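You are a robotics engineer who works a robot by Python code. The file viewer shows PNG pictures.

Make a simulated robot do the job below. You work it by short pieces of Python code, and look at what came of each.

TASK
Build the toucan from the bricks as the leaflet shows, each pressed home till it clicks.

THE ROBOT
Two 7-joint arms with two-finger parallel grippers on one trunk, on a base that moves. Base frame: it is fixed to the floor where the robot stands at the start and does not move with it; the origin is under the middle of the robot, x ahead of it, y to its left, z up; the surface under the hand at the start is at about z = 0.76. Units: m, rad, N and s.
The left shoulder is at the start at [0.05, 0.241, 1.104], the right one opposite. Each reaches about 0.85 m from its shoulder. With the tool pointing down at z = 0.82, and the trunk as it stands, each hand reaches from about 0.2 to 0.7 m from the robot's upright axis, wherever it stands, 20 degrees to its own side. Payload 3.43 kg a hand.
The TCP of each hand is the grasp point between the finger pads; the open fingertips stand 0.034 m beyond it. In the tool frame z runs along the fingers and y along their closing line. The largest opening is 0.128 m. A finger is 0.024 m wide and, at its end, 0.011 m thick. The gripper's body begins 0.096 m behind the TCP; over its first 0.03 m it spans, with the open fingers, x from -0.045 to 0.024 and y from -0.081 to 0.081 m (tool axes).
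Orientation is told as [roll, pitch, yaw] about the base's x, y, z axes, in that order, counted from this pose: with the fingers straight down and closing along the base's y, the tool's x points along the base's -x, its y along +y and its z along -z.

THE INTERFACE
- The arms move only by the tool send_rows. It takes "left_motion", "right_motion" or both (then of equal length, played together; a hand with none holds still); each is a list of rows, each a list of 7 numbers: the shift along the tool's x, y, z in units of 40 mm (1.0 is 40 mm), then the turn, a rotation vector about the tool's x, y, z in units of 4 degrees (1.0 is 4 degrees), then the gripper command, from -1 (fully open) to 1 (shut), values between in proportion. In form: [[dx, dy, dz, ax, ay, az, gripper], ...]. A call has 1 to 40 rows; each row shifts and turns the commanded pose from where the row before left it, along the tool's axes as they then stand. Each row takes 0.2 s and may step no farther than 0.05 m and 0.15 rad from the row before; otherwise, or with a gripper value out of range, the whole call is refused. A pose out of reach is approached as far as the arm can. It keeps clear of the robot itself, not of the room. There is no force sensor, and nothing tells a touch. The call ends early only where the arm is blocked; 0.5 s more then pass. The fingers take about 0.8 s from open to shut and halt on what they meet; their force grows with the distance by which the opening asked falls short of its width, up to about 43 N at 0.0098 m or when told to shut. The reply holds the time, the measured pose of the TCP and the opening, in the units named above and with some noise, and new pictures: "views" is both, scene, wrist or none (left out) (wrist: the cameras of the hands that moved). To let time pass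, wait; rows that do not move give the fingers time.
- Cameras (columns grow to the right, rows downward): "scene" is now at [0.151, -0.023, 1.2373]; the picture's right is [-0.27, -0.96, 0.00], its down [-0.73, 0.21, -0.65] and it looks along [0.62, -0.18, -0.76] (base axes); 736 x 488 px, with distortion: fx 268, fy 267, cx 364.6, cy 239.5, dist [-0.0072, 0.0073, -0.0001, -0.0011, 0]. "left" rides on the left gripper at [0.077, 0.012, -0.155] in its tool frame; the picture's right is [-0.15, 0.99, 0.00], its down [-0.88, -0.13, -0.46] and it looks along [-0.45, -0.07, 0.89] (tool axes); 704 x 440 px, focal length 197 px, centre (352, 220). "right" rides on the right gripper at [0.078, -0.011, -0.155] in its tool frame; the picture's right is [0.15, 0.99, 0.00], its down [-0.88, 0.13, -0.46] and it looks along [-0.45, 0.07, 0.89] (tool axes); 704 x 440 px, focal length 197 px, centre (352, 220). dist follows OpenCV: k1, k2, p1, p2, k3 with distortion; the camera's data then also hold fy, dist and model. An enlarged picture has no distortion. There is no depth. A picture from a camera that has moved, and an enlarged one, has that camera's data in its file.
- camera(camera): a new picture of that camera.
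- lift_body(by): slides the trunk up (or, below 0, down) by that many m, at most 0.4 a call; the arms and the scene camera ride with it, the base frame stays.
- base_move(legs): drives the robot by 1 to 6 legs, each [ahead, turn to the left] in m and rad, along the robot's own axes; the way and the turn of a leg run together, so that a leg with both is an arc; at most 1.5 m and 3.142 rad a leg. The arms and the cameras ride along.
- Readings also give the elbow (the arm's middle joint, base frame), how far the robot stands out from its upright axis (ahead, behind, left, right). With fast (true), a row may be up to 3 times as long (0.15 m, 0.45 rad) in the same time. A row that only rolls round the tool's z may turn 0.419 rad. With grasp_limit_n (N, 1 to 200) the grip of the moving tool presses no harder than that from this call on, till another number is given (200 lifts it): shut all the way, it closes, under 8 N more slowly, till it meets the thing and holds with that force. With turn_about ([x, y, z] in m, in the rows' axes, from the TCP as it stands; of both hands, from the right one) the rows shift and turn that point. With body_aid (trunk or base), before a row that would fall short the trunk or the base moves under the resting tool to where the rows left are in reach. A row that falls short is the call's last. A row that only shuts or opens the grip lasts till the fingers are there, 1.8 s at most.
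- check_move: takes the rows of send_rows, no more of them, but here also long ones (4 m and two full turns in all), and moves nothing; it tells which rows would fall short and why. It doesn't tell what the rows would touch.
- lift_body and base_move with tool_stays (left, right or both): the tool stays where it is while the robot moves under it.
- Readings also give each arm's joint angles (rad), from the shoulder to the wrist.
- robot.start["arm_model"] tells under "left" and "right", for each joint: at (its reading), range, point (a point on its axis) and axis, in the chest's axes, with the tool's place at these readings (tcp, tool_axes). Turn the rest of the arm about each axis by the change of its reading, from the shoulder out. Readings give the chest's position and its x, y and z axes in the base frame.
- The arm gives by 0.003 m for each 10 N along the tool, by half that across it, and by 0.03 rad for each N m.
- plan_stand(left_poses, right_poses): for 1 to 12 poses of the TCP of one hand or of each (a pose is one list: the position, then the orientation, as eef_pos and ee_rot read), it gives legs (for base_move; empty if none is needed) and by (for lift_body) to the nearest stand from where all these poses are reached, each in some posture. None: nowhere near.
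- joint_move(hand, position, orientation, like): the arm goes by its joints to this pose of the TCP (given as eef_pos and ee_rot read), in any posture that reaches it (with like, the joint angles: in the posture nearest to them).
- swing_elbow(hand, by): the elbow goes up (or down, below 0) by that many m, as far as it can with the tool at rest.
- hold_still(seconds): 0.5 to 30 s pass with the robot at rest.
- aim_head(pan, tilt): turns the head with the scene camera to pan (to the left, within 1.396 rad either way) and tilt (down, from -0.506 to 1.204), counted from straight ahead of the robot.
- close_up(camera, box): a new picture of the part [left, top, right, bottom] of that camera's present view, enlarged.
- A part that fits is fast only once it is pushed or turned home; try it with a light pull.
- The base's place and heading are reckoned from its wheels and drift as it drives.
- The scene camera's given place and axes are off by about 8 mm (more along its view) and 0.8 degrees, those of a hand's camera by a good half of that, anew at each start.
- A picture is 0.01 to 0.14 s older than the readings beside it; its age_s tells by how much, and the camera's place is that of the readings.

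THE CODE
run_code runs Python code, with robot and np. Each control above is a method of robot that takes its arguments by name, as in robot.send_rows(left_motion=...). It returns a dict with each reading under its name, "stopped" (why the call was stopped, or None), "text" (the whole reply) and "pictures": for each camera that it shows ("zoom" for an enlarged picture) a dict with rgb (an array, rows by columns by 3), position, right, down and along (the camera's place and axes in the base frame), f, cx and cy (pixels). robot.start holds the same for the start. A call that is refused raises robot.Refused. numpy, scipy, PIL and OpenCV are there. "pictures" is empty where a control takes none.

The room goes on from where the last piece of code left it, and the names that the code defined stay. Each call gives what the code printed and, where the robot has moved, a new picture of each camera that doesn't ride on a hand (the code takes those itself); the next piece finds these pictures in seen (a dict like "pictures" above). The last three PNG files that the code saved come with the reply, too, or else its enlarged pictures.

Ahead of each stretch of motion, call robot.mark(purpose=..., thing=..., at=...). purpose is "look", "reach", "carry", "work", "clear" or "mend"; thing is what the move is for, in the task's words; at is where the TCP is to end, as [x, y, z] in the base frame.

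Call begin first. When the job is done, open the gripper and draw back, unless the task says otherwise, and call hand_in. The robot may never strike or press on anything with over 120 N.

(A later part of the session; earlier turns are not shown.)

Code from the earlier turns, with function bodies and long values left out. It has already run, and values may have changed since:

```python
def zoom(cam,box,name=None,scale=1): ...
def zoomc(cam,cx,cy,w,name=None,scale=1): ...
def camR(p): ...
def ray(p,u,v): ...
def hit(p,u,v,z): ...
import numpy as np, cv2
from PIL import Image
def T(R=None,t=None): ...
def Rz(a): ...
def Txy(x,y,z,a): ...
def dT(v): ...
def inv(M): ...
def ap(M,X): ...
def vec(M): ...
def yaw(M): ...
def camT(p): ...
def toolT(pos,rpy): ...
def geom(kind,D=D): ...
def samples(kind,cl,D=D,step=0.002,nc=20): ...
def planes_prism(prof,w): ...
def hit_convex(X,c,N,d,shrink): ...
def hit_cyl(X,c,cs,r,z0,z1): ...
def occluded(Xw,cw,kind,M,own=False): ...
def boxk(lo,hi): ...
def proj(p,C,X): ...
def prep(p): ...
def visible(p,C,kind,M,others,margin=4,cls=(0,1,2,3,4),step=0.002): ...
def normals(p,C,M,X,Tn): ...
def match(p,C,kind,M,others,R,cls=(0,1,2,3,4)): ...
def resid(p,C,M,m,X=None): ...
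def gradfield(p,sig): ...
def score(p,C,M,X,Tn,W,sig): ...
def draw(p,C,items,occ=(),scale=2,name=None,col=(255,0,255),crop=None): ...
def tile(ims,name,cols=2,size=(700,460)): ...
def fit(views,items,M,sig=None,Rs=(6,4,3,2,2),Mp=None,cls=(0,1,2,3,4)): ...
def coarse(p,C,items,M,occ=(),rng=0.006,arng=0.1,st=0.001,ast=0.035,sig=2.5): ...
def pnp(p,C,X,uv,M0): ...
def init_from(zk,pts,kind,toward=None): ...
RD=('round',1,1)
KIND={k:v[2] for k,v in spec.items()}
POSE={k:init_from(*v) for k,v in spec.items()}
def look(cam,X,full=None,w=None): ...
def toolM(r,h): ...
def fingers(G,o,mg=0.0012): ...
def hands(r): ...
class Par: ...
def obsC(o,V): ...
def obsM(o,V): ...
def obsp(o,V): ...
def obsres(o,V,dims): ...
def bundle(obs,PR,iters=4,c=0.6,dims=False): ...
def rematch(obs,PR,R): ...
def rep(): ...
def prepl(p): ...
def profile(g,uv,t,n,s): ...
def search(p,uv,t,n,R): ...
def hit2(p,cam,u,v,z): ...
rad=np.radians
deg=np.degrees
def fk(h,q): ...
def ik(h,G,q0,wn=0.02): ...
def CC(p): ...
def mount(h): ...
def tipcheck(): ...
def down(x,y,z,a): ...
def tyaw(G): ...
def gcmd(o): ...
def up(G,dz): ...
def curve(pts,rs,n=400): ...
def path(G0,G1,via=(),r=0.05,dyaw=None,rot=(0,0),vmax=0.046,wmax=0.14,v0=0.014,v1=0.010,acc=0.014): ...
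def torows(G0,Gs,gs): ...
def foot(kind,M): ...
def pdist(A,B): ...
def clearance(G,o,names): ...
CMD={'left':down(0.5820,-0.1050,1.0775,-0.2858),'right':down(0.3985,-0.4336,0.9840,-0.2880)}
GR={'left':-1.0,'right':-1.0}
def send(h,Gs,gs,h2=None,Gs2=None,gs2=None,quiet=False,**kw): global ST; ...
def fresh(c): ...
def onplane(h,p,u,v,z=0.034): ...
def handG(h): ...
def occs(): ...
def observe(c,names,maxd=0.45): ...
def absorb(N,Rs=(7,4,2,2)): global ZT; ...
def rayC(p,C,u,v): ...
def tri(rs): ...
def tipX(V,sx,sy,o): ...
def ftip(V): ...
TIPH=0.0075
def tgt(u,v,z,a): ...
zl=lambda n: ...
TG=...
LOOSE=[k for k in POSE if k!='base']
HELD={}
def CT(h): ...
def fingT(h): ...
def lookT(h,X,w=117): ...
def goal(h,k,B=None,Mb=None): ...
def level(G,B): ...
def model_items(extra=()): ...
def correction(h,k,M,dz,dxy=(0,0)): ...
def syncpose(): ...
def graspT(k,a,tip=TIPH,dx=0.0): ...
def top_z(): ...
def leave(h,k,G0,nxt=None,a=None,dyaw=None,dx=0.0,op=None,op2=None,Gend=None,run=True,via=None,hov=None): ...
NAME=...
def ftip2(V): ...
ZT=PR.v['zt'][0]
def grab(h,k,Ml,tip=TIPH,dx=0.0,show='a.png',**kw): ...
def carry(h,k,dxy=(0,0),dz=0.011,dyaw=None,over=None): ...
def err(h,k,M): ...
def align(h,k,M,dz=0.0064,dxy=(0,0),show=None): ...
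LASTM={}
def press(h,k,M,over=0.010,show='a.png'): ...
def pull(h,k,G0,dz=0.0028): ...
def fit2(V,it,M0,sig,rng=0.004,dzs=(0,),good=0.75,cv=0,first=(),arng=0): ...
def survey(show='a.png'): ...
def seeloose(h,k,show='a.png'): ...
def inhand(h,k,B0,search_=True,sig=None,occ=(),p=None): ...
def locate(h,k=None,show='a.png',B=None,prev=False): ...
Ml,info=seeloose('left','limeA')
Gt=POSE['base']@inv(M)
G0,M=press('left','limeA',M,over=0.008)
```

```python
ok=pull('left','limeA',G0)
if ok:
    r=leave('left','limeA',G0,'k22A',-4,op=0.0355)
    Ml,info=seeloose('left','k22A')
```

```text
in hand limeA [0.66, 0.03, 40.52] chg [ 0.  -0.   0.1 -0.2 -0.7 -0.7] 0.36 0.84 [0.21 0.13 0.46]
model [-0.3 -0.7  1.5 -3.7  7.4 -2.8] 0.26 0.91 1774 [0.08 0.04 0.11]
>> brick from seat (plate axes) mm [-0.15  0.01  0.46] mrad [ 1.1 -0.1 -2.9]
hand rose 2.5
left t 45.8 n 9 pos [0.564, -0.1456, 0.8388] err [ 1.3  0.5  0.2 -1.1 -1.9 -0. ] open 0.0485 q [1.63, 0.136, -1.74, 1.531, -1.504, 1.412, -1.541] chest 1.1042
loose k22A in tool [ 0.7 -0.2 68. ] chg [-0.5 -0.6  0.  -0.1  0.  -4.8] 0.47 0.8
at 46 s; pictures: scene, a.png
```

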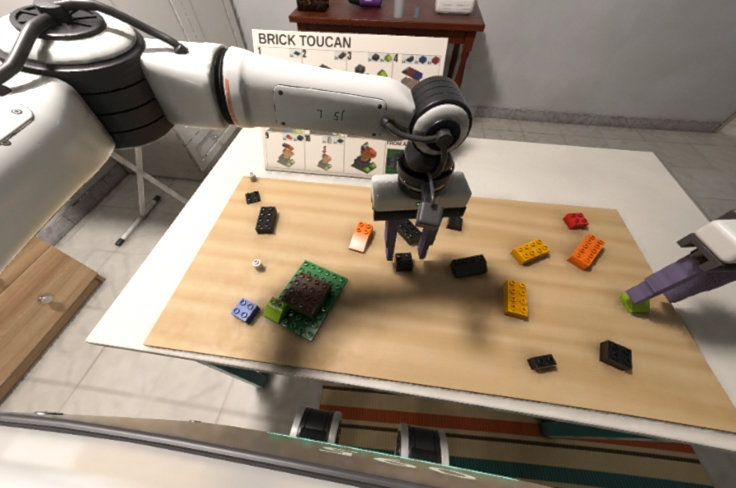

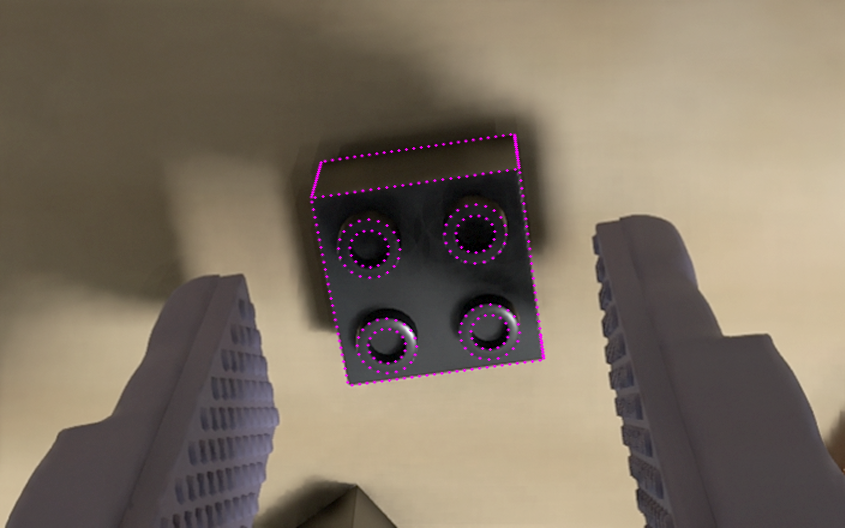

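```python
_=survey(None)
grab('left','k22A',Ml,show='a.png')
carry('left','k22A',dxy=(0.004,0))
M=locate('left','k22A',show='b.png')
```

```text
model moved [ 0.8 -0.1 -0.1 -0.   0.  -3.4] 0.24 0.89
model at [0.5175 0.04   0.7705] -33.79
left t 47.3 n 3 pos [0.5632, -0.1456, 0.8118] err [ 1.2  0.6 -0.3 -1.   0.1  5.5] open 0.0303 q [1.587, 0.129, -1.772, 1.52, -1.545, 1.374, -1.539] chest 1.1042
in hand k22A [0.48, 0.12, 41.59] chg [-0.1 -0.5 -0.1 -2.3  0.8 -3.2] 0.5 0.76 [0.15 0.28 0.51]
left t 49.3 n 8 pos [0.5606, 0.0113, 0.8303] err [-0.4  0.6  0.7  2.2 -3.9  0.5] open 0.0303 q [1.641, 0.644, -1.784, 2.023, -1.599, 1.395, -2.065] chest 1.1043
in hand k22A [0.48, 0.09, 41.63] chg [ 0.  -0.  -0.  -1.  -0.6  0.3] 0.44 0.8 [0.14 0.22 0.45]
model [ 0.7  0.5 -0.5 -0.  -0.5 -0.7] 0.52 0.8 3080 [0.02 0.02 0.07]
>> brick from seat (plate axes) mm [ 3.68  0.71 12.09] mrad [2.8 1.9 2.2]
at 49 s; pictures: scene, a.png, b.png
```

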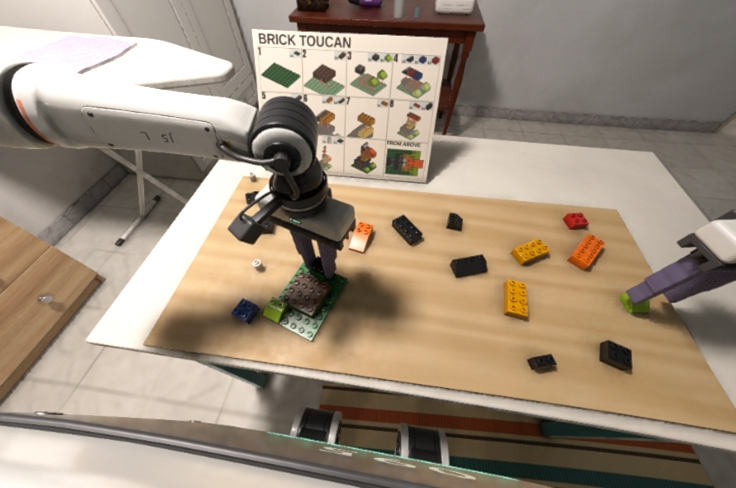

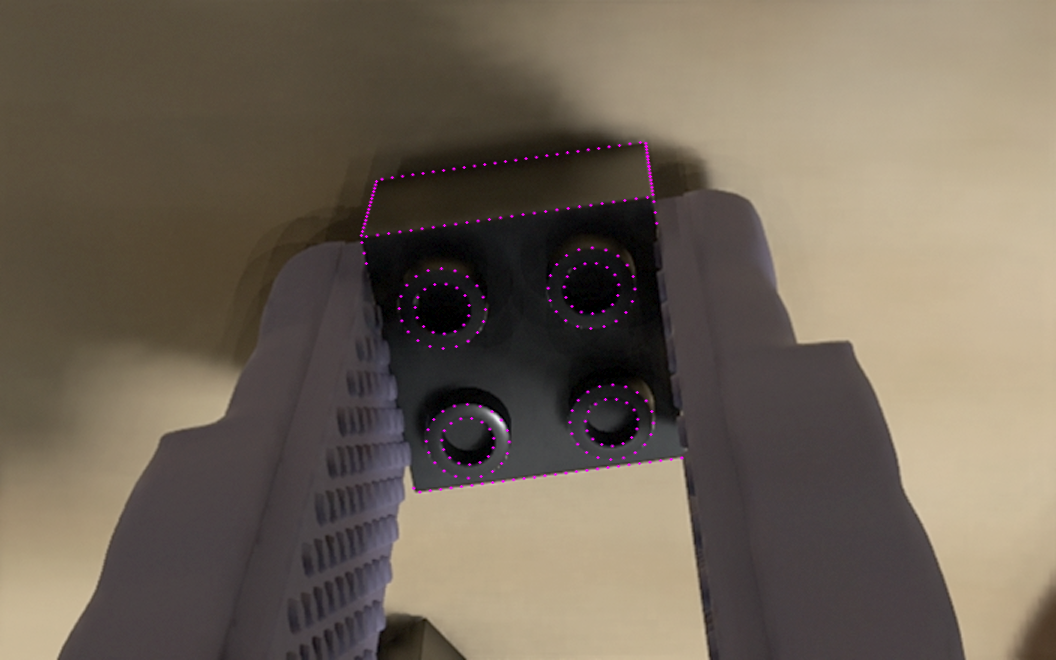

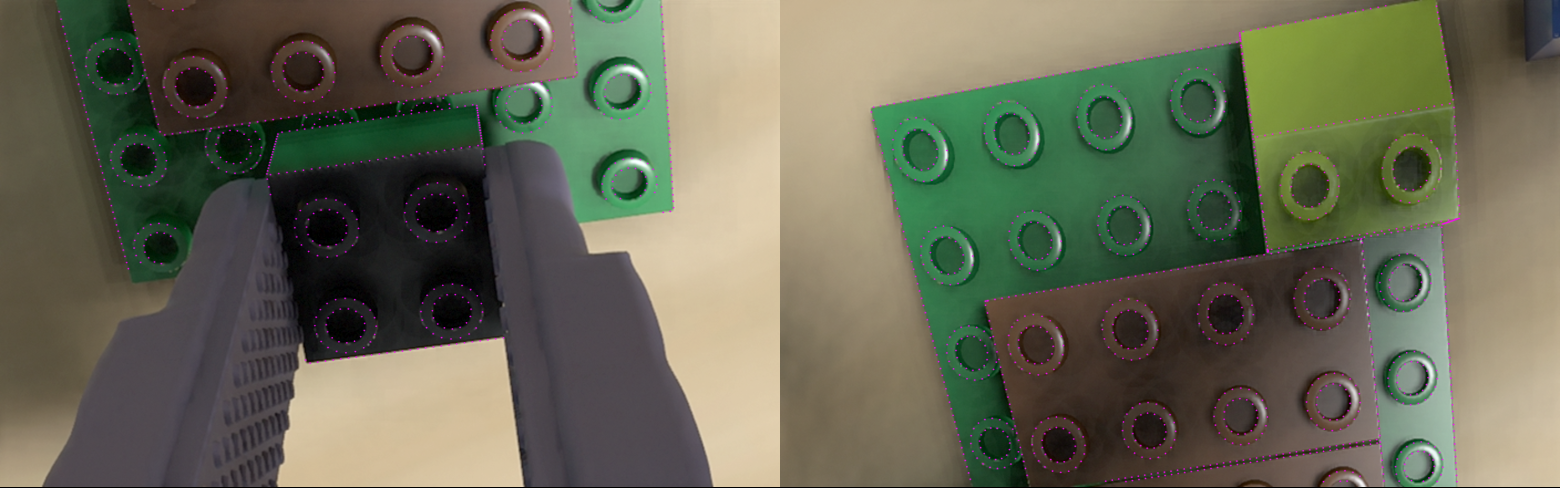

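```python
SEAT={}
def seat(h,k,M,over,show='c.png',dopull=True,tol=0.9):
    if LASTM['inl']<0.62: print('poor fit');return False
    M=align(h,k,M);e,a=err(h,k,M);SEAT['M']=M
    if LASTM['inl']<0.62: print('poor fit');return False
    if np.hypot(*e[:2])>1.3:
        M=align(h,k,M,dz=0.0058);e,a=err(h,k,M);SEAT['M']=M
        if np.hypot(*e[:2])>1.3 or LASTM['inl']<0.62: return False
    G0,M=press(h,k,M,over=over,show=show);SEAT['G0']=G0;SEAT['M']=M;e,a=err(h,k,M)
    if LASTM['inl']<0.62 or abs(e[2]-0.2)>tol or np.hypot(*e[:2])>0.6: print('NOT HOME?');return False
    return pull(h,k,G0) if dopull else True
if seat('left','k22A',M,0.008):
    r=leave('left','k22A',SEAT['G0'],Gend=down(0.575,0.255,0.875,rad(0)),op2=0.048)
    _=survey('a.png')
    Ml,info=seeloose('right','limeB','b.png')
```

```text
left t 49.9 n 1 pos [0.558, 0.014, 0.8237] err [ 0.4  1.8 -0.2  0.6 -2.8  2.7] open 0.0303 q [1.628, 0.646, -1.791, 2.03, -1.613, 1.386, -2.058] chest 1.1043
in hand k22A [0.5, 0.12, 41.66] chg [-0.  -0.  -0.  -1.5  0.3 -0. ] 0.39 0.76 [0.18 0.32 0.56]
model [-1.2  0.5 -0.9  0.3  0.9 -2.1] 0.51 0.8 2970 [0.02 0.02 0.07]
>> brick from seat (plate axes) mm [0.63 0.18 6.2 ] mrad [2.  3.9 2.4]
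left t 50.8 n 4 pos [0.5588, 0.0124, 0.8222] err [ 1.9  0.  12.3  4.7  1.7  6.1] open 0.0303 q [1.62, 0.642, -1.791, 2.016, -1.611, 1.386, -2.066] chest 1.1049
in hand k22A [0.54, 0.12, 41.62] chg [ 0.  -0.   0.  -1.2  0.1 -0.2] 0.4 0.78 [0.17 0.31 0.54]
model [ 0.3  0.4 -0.9  0.4 -0.  -1.5] 0.53 0.81 2929 [0.02 0.02 0.07]
>> brick from seat (plate axes) mm [0.42 0.1  4.53] mrad [ 2.  10.8  2.1]
NOT HOME?
at 51 s; pictures: scene, c.png
```

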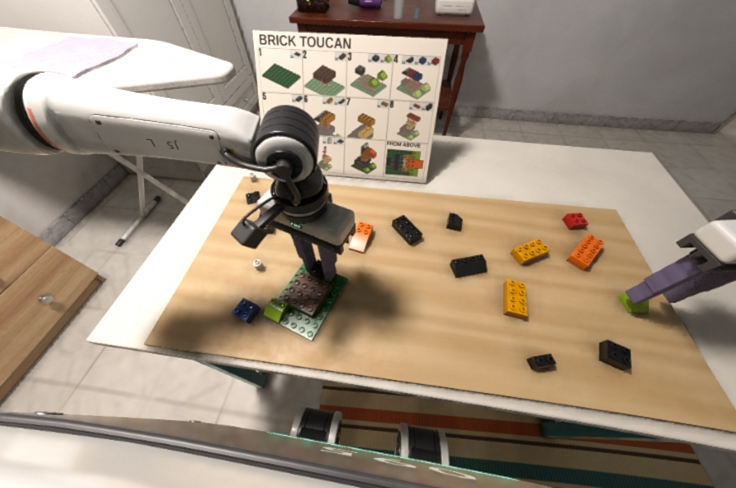

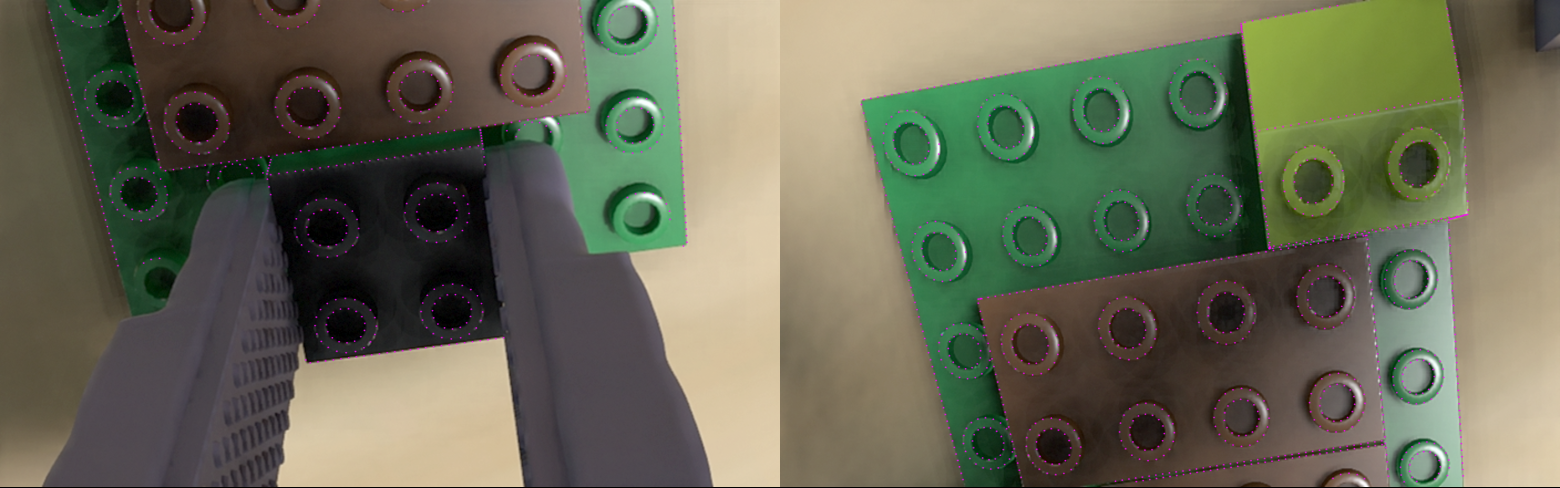

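```python
G0=SEAT['G0'];M=SEAT['M']
G1=up(G0,0.0055);G1[:3,3]+=POSE['base'][:3,:3]@np.array([-0.0006,-0.0001,0])
robot.mark(purpose='mend',thing=NAME['k22A'],at=[float(x) for x in G1[:3,3]])
send('left',[up(G0,0.002),G1],1.0);fresh('left')
M=locate('left','k22A',show='a.png',prev=True)
```

```text
left t 51.5 n 2 pos [0.5583, 0.0133, 0.8238] err [ 1.9  0.7  0.4  1.1 -1.9  6.1] open 0.0303 q [1.625, 0.646, -1.787, 2.032, -1.616, 1.388, -2.056] chest 1.1049
in hand k22A [0.55, 0.14, 41.6] chg [-0.  -0.   0.  -1.7 -0.  -0.1] 0.37 0.79 [0.17 0.31 0.53]
model [-0.4  0.3  0.3 -0.5 -3.9 -0.5] 0.53 0.79 2948 [0.02 0.02 0.07]
>> brick from seat (plate axes) mm [0.34 0.01 4.99] mrad [2.8 9.5 2.5]
at 52 s; pictures: scene, a.png
```

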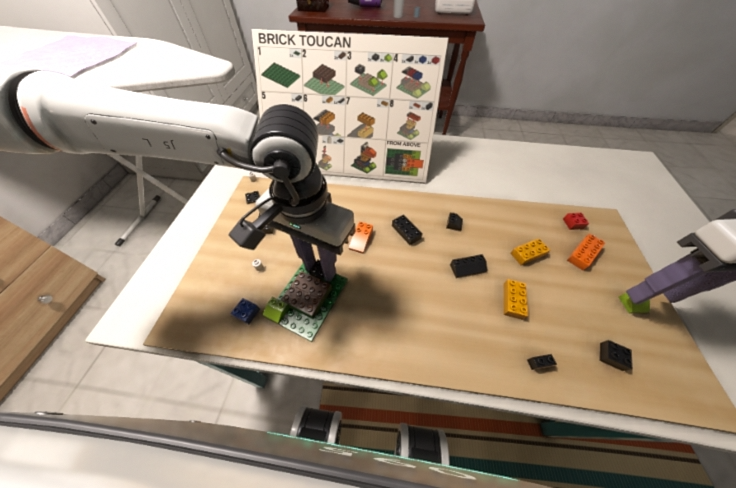

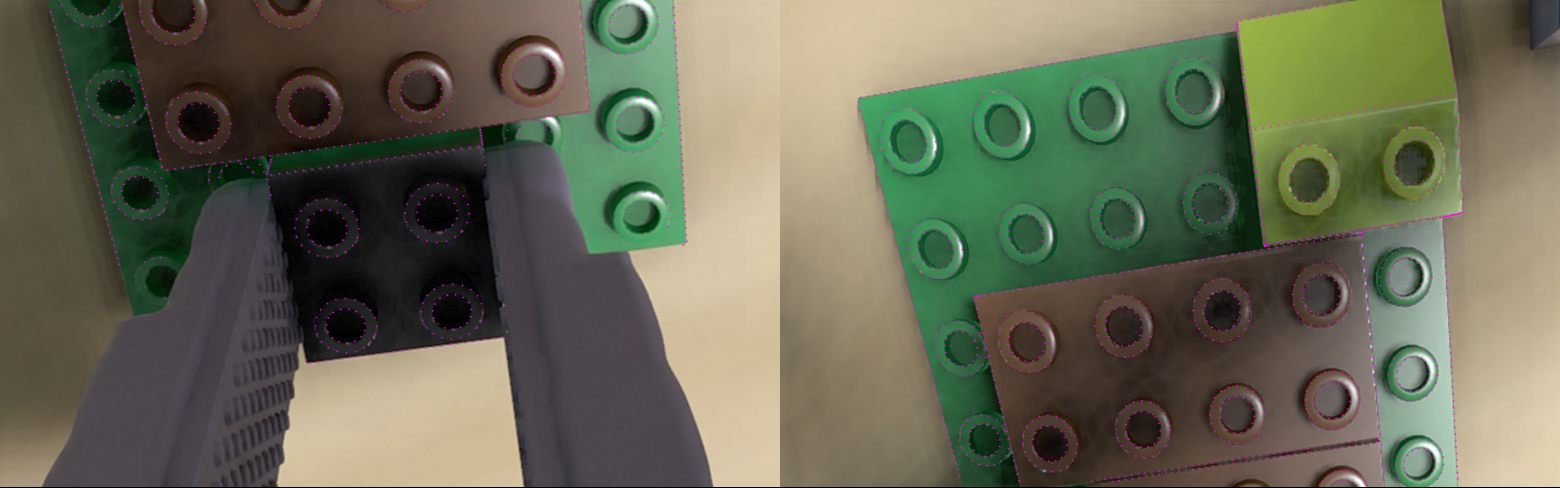

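```python
fresh('scene');fresh('right')
X=ap(POSE['base']@TG['k22A'],np.array([0,0,0.005]))
def br(p,g=0.55): return (255*(p['rgb']/255.)**g).astype(np.uint8)
p1=look('scene',X,w=70);p2=look('right',X,w=60);p3=lookT('left',np.array([0.005,0,0.025]),w=70)
Image.fromarray(br(p1)).resize((1472,972),Image.LANCZOS).save('a.png')
Image.fromarray(br(p2,.7)).resize((1408,880),Image.LANCZOS).save('b.png')
Image.fromarray(br(p3,.45)).resize((1408,880),Image.LANCZOS).save('c.png')
```

```text
at 52 s; pictures: a.png, b.png, c.png
```

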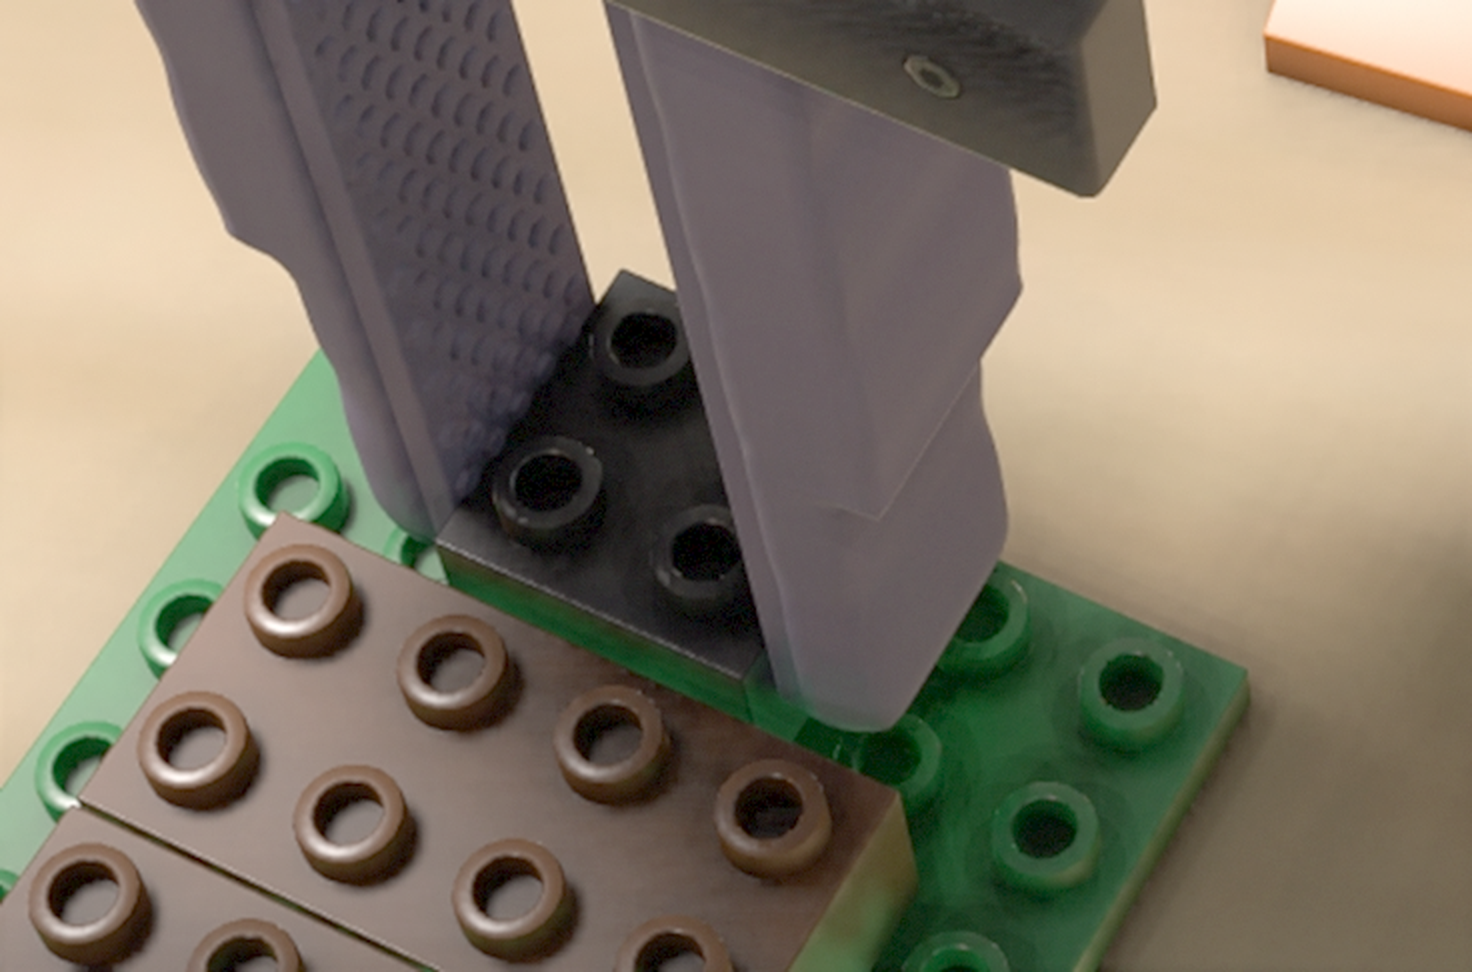

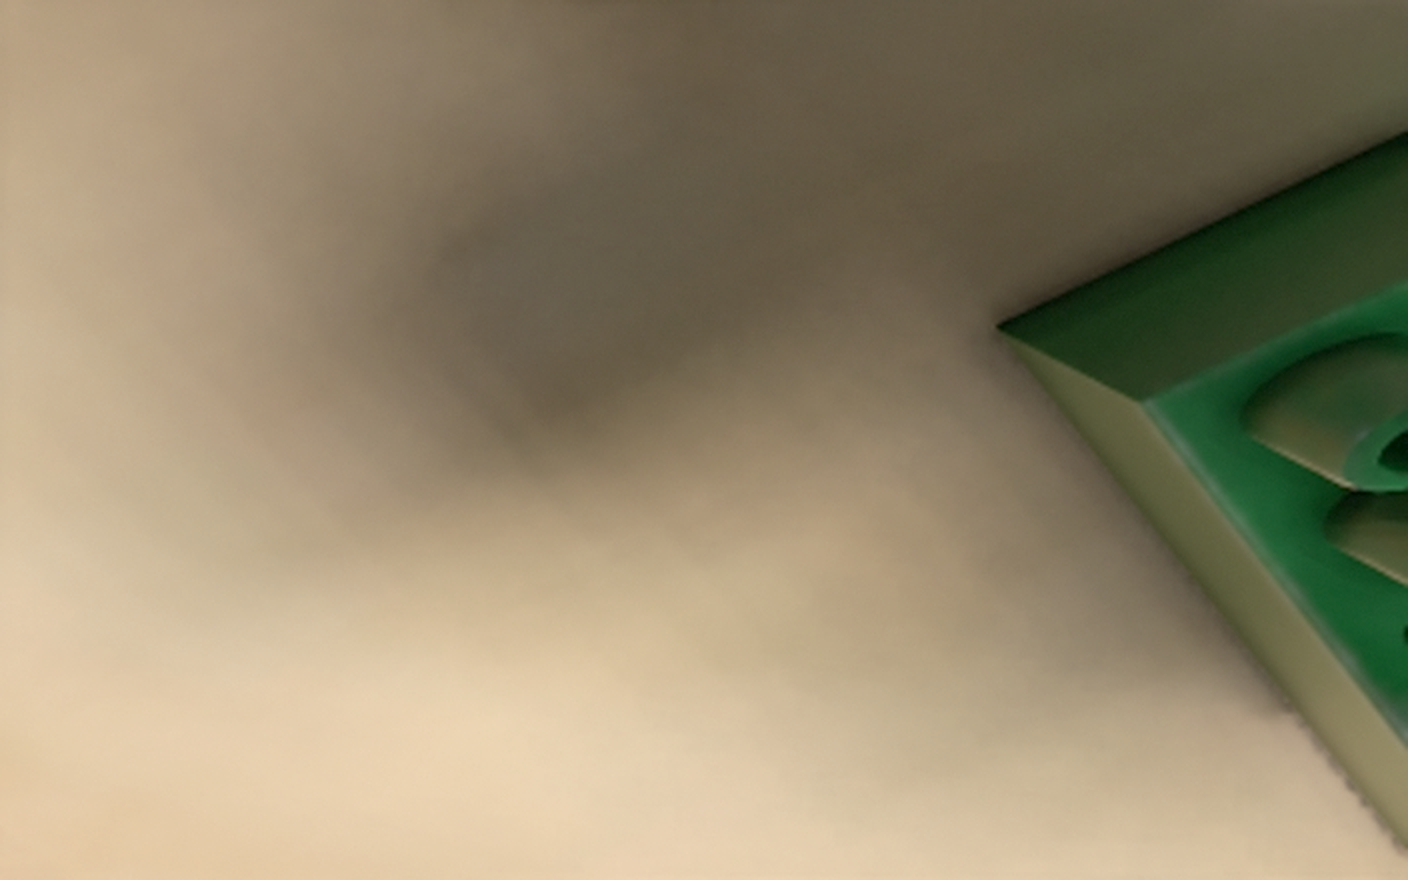

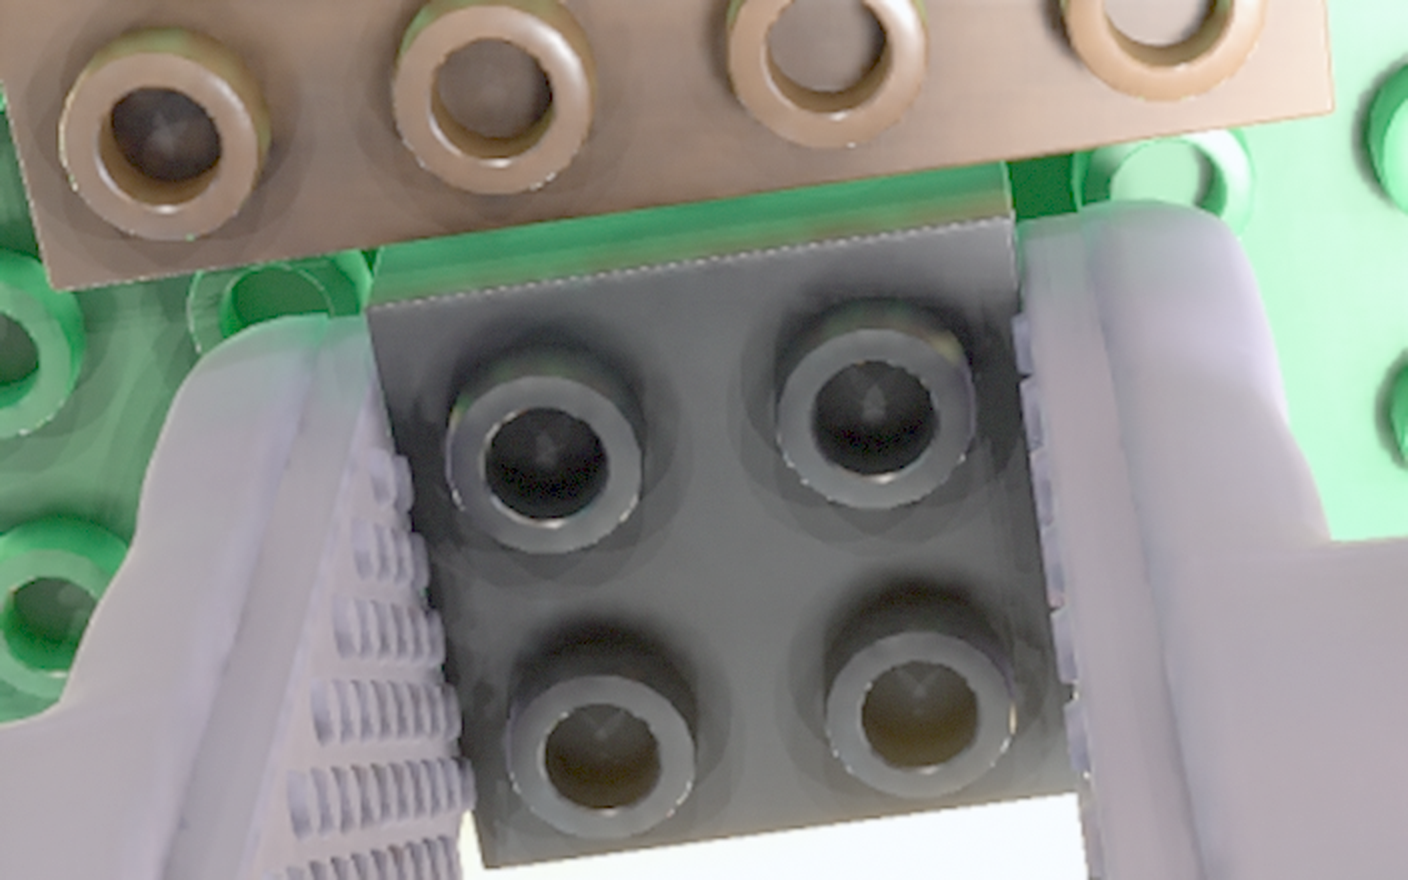

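```python
def stereo(h,k,M,show='a.png'):
    "the held brick against the model, from the hand camera and the scene camera"
    fresh('scene');G=handG(h);it=model_items();B=HELD[h]
    Mw=G@M;oc=occs()+[(KIND[k],G@B)]
    zc=(top_z()-ZT)/2
    pa=look('scene',Mw[:3,3]+[0,0,zc*0.9],w=max(135,135+zc*900));C=CC(pa)
    pb_=look('scene',ap(G@B,np.array([0,0,0.01])),w=110)
    Ms,info=fit2([(pa,C,oc),(pb_,C,oc)],it,Mw,[.003,.003,.002,.01,.01,.01],dzs=(0,.0015,-.0015))
    print('scene model',np.round(vec(inv(POSE['base'])@Ms)*1000,1),info['med'],info['inl'])
    Cs=M@inv(Ms)@C     # scene camera in the tool frame
    oc2=fingT(h)+[(kk,M@L) for kk,L in it]
    ph=lookT(h,ap(B,np.array([0,0,0.016])),w=80 if max(KIND[k][1:])<=2 else 125)
    B2,info=fit([(ph,CT(h),oc2),(pb_,Cs,oc2)],[(KIND[k],np.eye(4))],B,sig=[.002,.002,.002,.015,.015,.01 if KIND[k]!=RD else 1e-4],Rs=(4,3,2,2,2))
    E=inv(M@TG[k])@B2
    print('stereo in hand',np.round(B2[:3,3]*1000,2).tolist(),info['med'],info['inl'],info['sd'],'\n>> from seat',np.round(TG[k][:3,:3]@E[:3,3]*1000,2),np.round(TG[k][:3,:3]@vec(E)[3:]*1000,1))
    items=[(kk,M@L) for kk,L in it]+[(KIND[k],B2)]
    if show: tile([draw(ph,CT(h),items,fingT(h)),draw(pb_,Cs,items,fingT(h))],show,2,(780,515))
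    return B2
B2=stereo('left','k22A',M)
```

```text
scene model [-0.2 -0.1  0.2  0.3  1.5  0. ] 0.29 0.87
stereo in hand [0.41, 0.06, 41.78] 0.3 0.75 [0.18 0.17 0.24 5.04 8.22 3.71] 
>> from seat [ 0.48 -0.07  4.82] [1.1 8.2 2.6]
at 52 s; pictures: a.png
```

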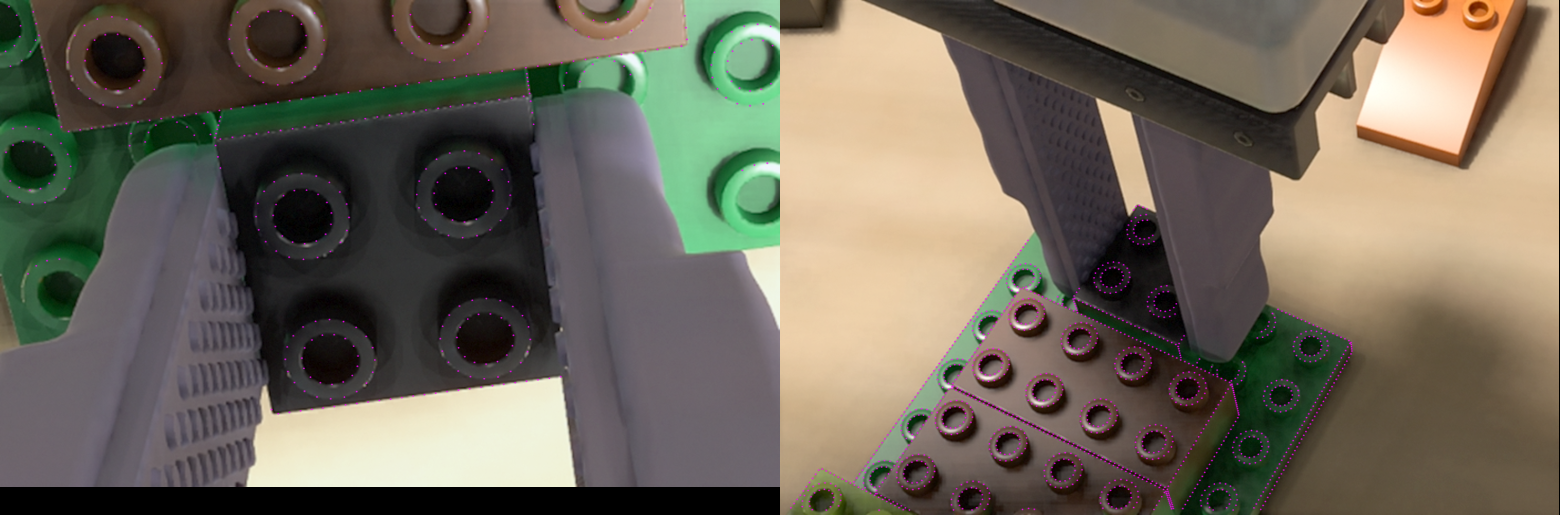

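```python
HELD['left']=B2
G1=correction('left','k22A',M,0.0056)
send('left',[G1],1.0);fresh('left')
M=locate('left','k22A',show=None,prev=True)
```

```text
left t 52.2 n 1 pos [0.5572, 0.0126, 0.8243] err [ 1.2 -0.4  0.1  1.1 -1.9  8.6] open 0.0303 q [1.627, 0.648, -1.787, 2.035, -1.616, 1.389, -2.054] chest 1.1053
in hand k22A [0.54, 0.1, 41.64] chg [-0.  -0.1  0.1 -1.3  0.2 -0.3] 0.37 0.77 [0.17 0.31 0.53]
model [ 0.2 -0.6 -0.4  1.1 -0.6 -2. ] 0.52 0.81 2952 [0.02 0.02 0.07]
>> brick from seat (plate axes) mm [-0.35 -0.21  6.33] mrad [1.2 7.2 2.4]
at 52 s; pictures: scene, 400_zoom.png, 401_zoom.png, 402_zoom.png
```

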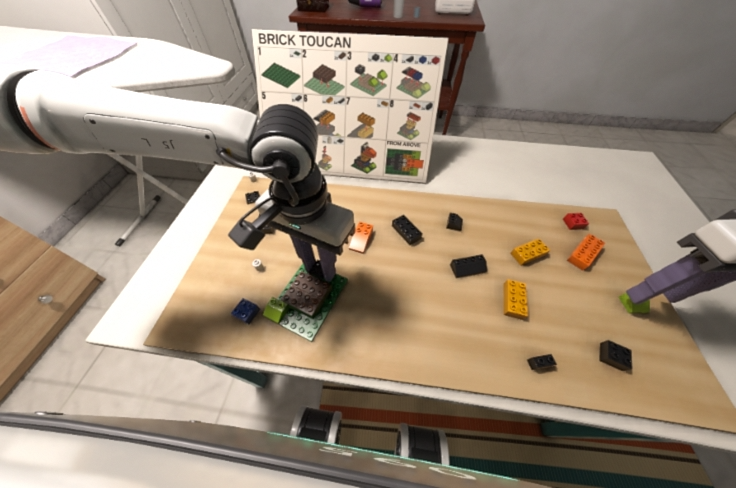

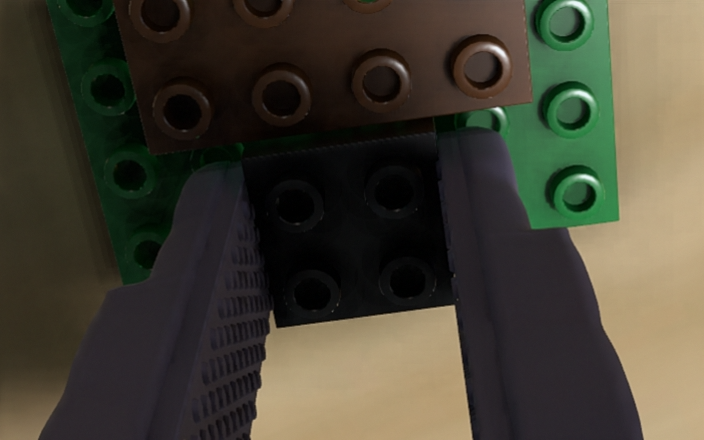

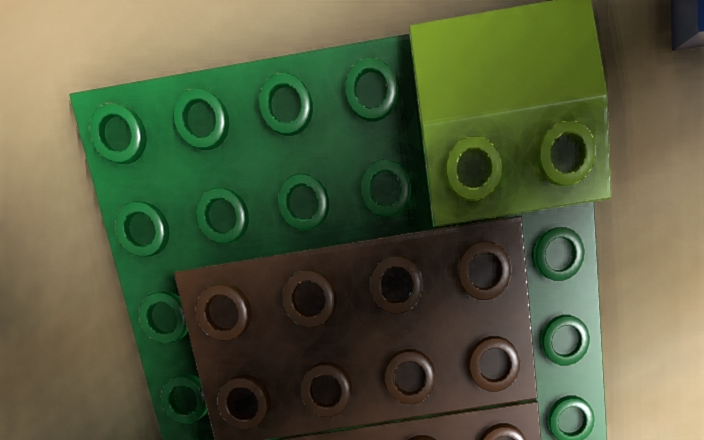

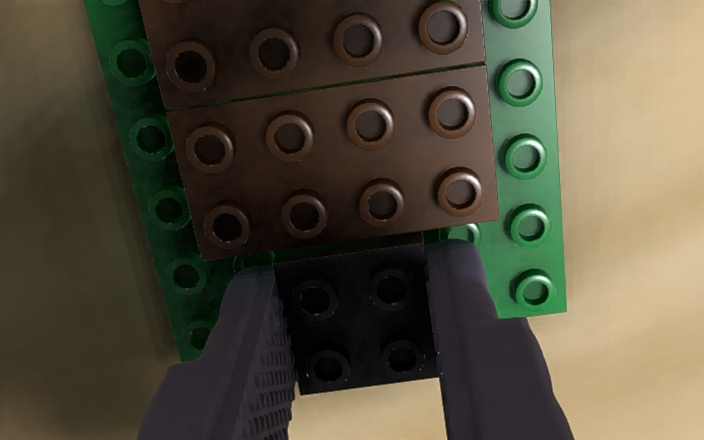

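```python
def touch(h,k,M,dxy=(0,0),z=0.0022):
    "finish the sideways correction over the studs, then lower to a light touch"
    G0=correction(h,k,M,0.0002,dxy);e,a=err(h,k,M)
    robot.mark(purpose='work',thing=NAME[k],at=[float(x) for x in G0[:3,3]])
    z0=min(e[2]/1000-0.0002,0.0056)
    send(h,[up(G0,z0),up(G0,0.0042),up(G0,z)],1.0,nocheck=True);fresh(h)
    return G0,locate(h,k,show=None,prev=True)
G0,M=touch('left','k22A',M,dxy=(-0.00015,0))
```

```text
left t 53.0 n 3 pos [0.5575, 0.0129, 0.8209] err [ 1.2 -0.1  0.7 -0.3 -2.2  3. ] open 0.0303 q [1.62, 0.646, -1.789, 2.032, -1.623, 1.386, -2.061] chest 1.1054
in hand k22A [0.6, 0.12, 41.55] chg [-0.  -0.1  0.1 -1.3 -0.   0.1] 0.34 0.81 [0.17 0.31 0.52]
model [-0.5 -0.5 -1.1  0.6  1.  -3.4] 0.51 0.8 2976 [0.02 0.02 0.07]
>> brick from seat (plate axes) mm [-0.34  0.1   3.8 ] mrad [ 1.2  7.  -3.1]
at 53 s; pictures: scene, 406_zoom.png, 407_zoom.png, 408_zoom.png
```

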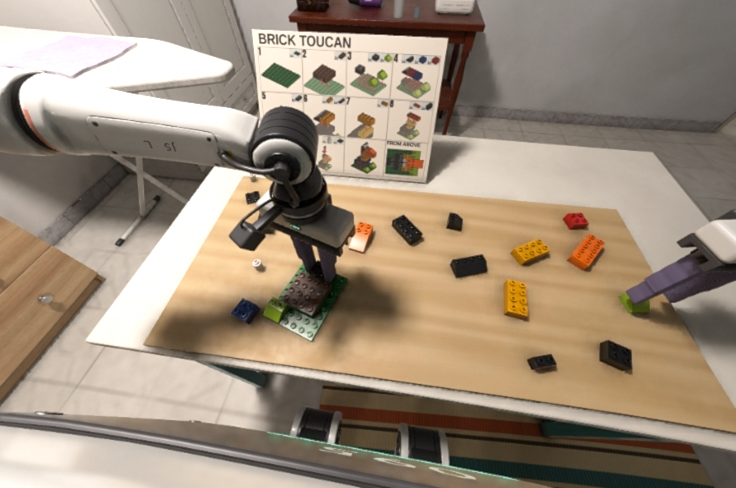

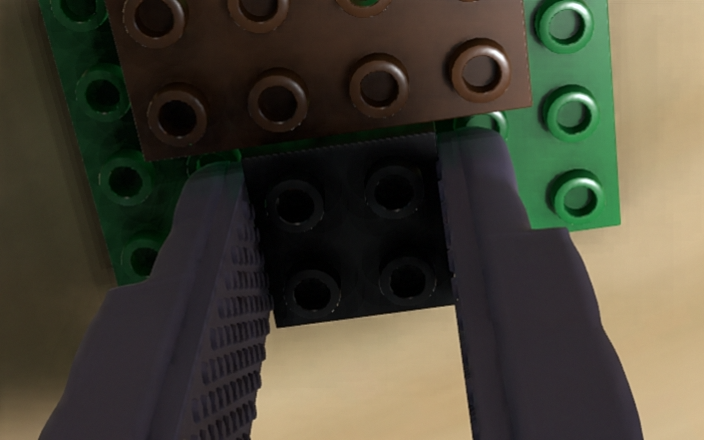

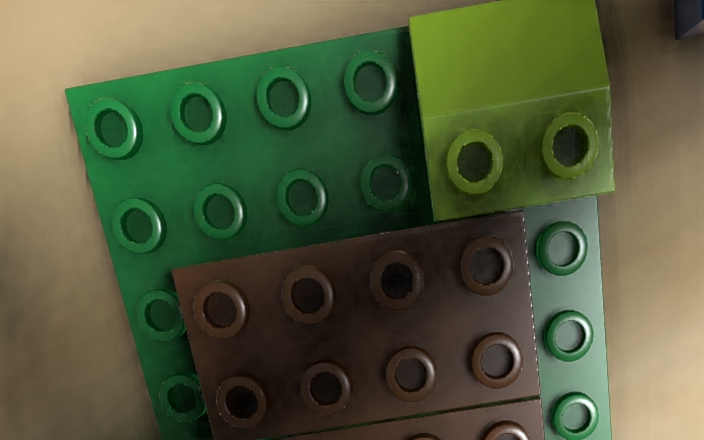

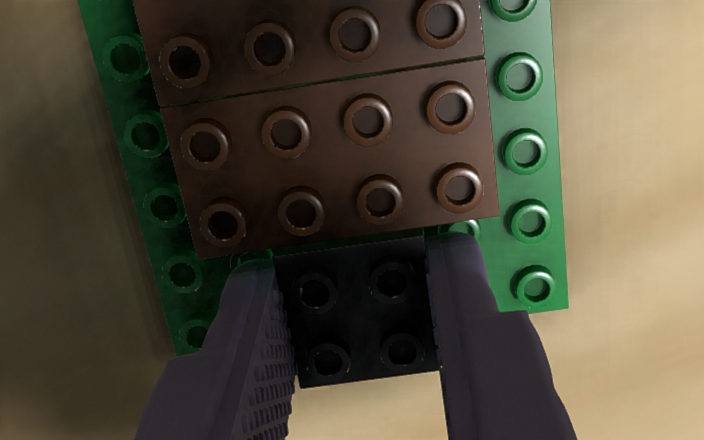

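```python
def push(h,k,G0,over,show='a.png'):
    robot.mark(purpose='work',thing=NAME[k],at=[float(x) for x in G0[:3,3]])
    z=CMD[h][2,3]-G0[2,3];n=max(1,int(np.ceil((z+over)/0.0045)))
    send(h,[up(G0,x) for x in np.linspace(z,-over,n+1)[1:]],1.0,nocheck=True);fresh(h)
    return locate(h,k,show=show)
M=push('left','k22A',G0,0.007)
B2=stereo('left','k22A',M,'b.png')
```

```text
left t 53.7 n 3 pos [0.5568, 0.0126, 0.818] err [ 0.5 -0.4  7.  -0.  -3.6  3. ] open 0.0303 q [1.613, 0.642, -1.794, 2.028, -1.632, 1.381, -2.061] chest 1.1066
in hand k22A [0.6, 0.09, 41.59] chg [ 0.   0.  -0.  -0.7 -0.2  0.5] 0.36 0.76 [0.18 0.35 0.61]
model [ 0.1  1.2 -1.   1.5 -0.1 -3.1] 0.54 0.8 2919 [0.02 0.02 0.07]
>> brick from seat (plate axes) mm [-0.31  0.1   0.37] mrad [ 3.7  7.4 -2.1]
scene model [ 0.  -0.3  0.1  0.7  1.7 -2.7] 0.3 0.85
stereo in hand [0.26, 0.01, 42.05] 0.35 0.69 [0.19 0.18 0.25 5.13 8.3  3.61] 
>> from seat [ 0.03  0.01 -0.09] [ 4.   2.1 -1.8]
at 54 s; pictures: scene, a.png, b.png
```

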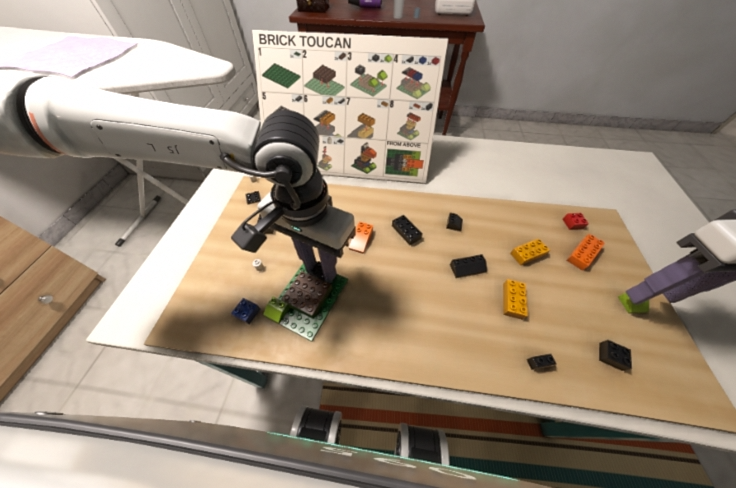

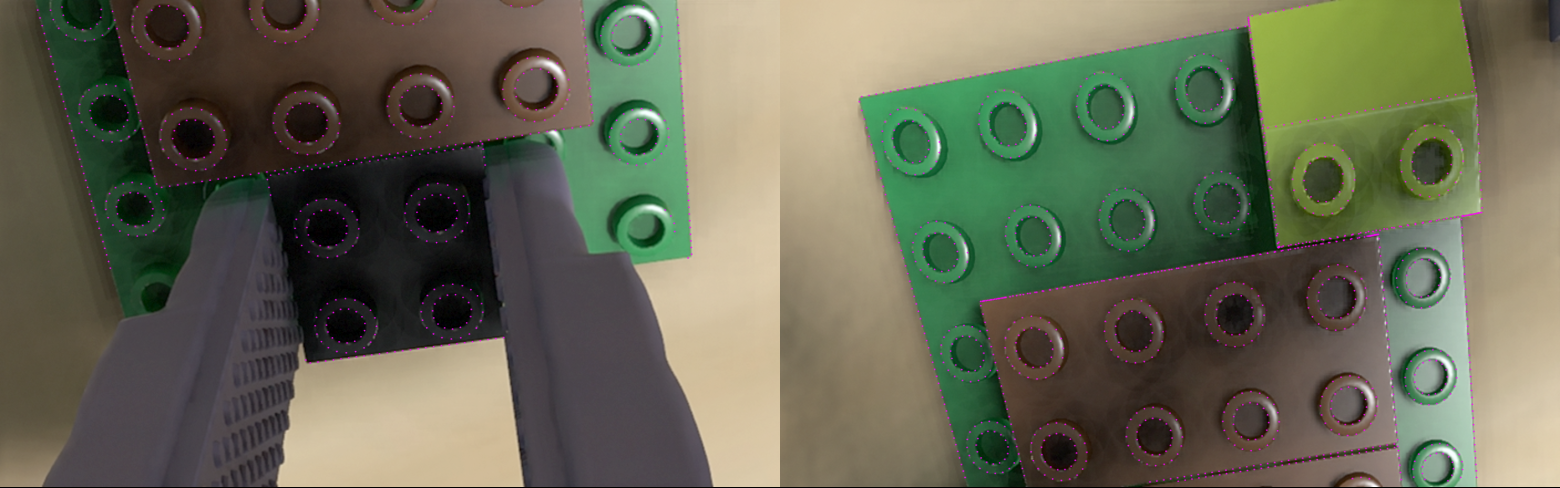

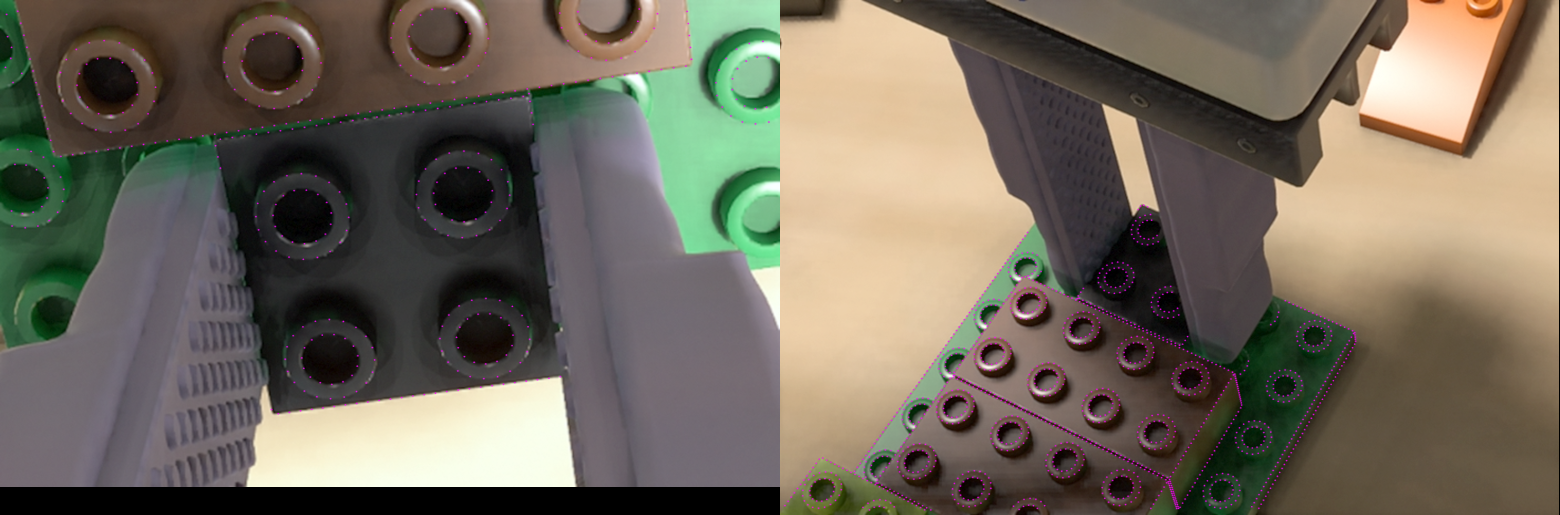

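```python
ANCH={}
def inhand(h,k,B0,search_=True,sig=None,occ=(),p=None):
    big=max(KIND[k][1:])>=4;X=ap(B0,np.array([0,0,0.014]))
    p=lookT(h,X,w=130 if big else 117);C=CT(h);oc=fingT(h)+list(occ);it=[(KIND[k],np.eye(4))];V=[(p,C,oc)]
    if k[0]=='k': V.append((lookT(h,X+[-0.002,0,-0.004],w=100 if big else 68),C,oc))
    if search_: ANCH[h]=B0
    sg=np.array([.002,.002,.0012,.003,.003,.006 if KIND[k]!=RD else 1e-4])
    if KIND[k]==RD: sg[3:5]=0.01
    B,info=fit2(V,it,B0,sg,rng=0.003,dzs=(0,.0012,-.0012),first=() if search_ else (B0,),good=0.7)
    if SEAT.get('free'): sg[3:5]=0.05
    B,info=fit(V,it,B,sig=sg,Rs=(2,2),Mp=T(ANCH[h][:3,:3],B[:3,3]) if KIND[k]!=RD else B)
    e=vec(inv(B0)@B)
    print('in hand',k,np.round(B[:3,3]*1000,2).tolist(),'chg',np.round(e*1000,1),info['med'],info['inl'],info['sd'][:3])
    return B,p
_grab=grab
def grab(h,k,Ml,tip=TIPH,dx=0.0,show='a.png',**kw):
    G=CMD[h];Mw=G@Ml;a0=tyaw(G);y0=yaw(Mw)
    ya=a0 if KIND[k]==RD else y0+np.pi/2*round((a0-y0)/(np.pi/2))
    c=G[:3,3]+down(0,0,0,a0)[:3,:3]@Ml[:3,3]
    Gg=down(c[0]+dx*np.cos(ya),c[1]+dx*np.sin(ya),c[2]+0.034+tip,ya)
    robot.mark(purpose='reach',thing=NAME[k],at=[float(x) for x in Gg[:3,3]])
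    Gs=path(G,Gg)
    send(h,Gs+[Gg],[GR[h]]*len(Gs)+[1.0],**kw);fresh(h)
    B0=inv(Gg)@Txy(*c,y0);B0[1,3]=0
    HELD[h],p=inhand(h,k,B0)
    if k in LOOSE: LOOSE.remove(k)
    if show: draw(p,CT(h),[(KIND[k],HELD[h])],fingT(h),name=show,scale=1.2)
def seat(h,k,M,over,show='c.png',dopull=True,tol=0.8,st=False):
    if LASTM['inl']<0.62: print('poor fit');return False
    M=align(h,k,M);SEAT['M']=M
    if st: HELD[h]=stereo(h,k,M,None)
    e,a=err(h,k,M)
    if LASTM['inl']<0.62 or np.hypot(*e[:2])>1.6: print('poor fit or far off');return False
    G0,M=touch(h,k,M);SEAT['G0']=G0;SEAT['M']=M;e,a=err(h,k,M)
    if LASTM['inl']<0.62 or e[2]>4.15 or np.hypot(*e[:2])>0.5: print('NOT ENTERED?');return False
    M=push(h,k,G0,over,show);SEAT['M']=M;e,a=err(h,k,M)
    if LASTM['inl']<0.62 or abs(e[2]-0.2)>tol or np.hypot(*e[:2])>0.6: print('NOT HOME?');return False
    return pull(h,k,G0) if dopull else True
ANCH['left']=HELD['left']
if pull('left','k22A',G0):
    r=leave('left','k22A',G0,Gend=down(0.575,0.255,0.875,rad(0)),op2=0.048)
    _=survey('a.png')
    Ml,info=seeloose('right','limeB','b.png')
```

```text
in hand k22A [0.56, 0.07, 41.61] chg [ 0.   0.  -0.   0.3 -0.   0.2] 0.41 0.68 [0.08 0.18 0.33]
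model [ 0.4  0.9  2.9 -2.8 -0.9 -4.8] 0.52 0.8 2928 [0.02 0.02 0.07]
>> brick from seat (plate axes) mm [-0.28  0.08  0.37] mrad [ 3.1  7.1 -1.9]
hand rose 3.6
left t 57.8 n 9 pos [0.5748, 0.2554, 0.876] err [-0.2  0.4  1.   1.  -2.   7. ] open 0.0483 q [1.705, 1.496, -1.705, 2.222, -1.564, 1.564, -2.124] chest 1.1097
model moved [ 0.1 -0.1 -0.2 -0.1  0.1 -3.7] 0.24 0.89
model at [0.5175 0.0399 0.7704] -34.0
loose limeB in tool [-0.8 -0.5 69.9] chg [-0.5  1.   0.8  0.1  0.   4.1] 0.29 0.86
at 58 s; pictures: scene, a.png, b.png
```

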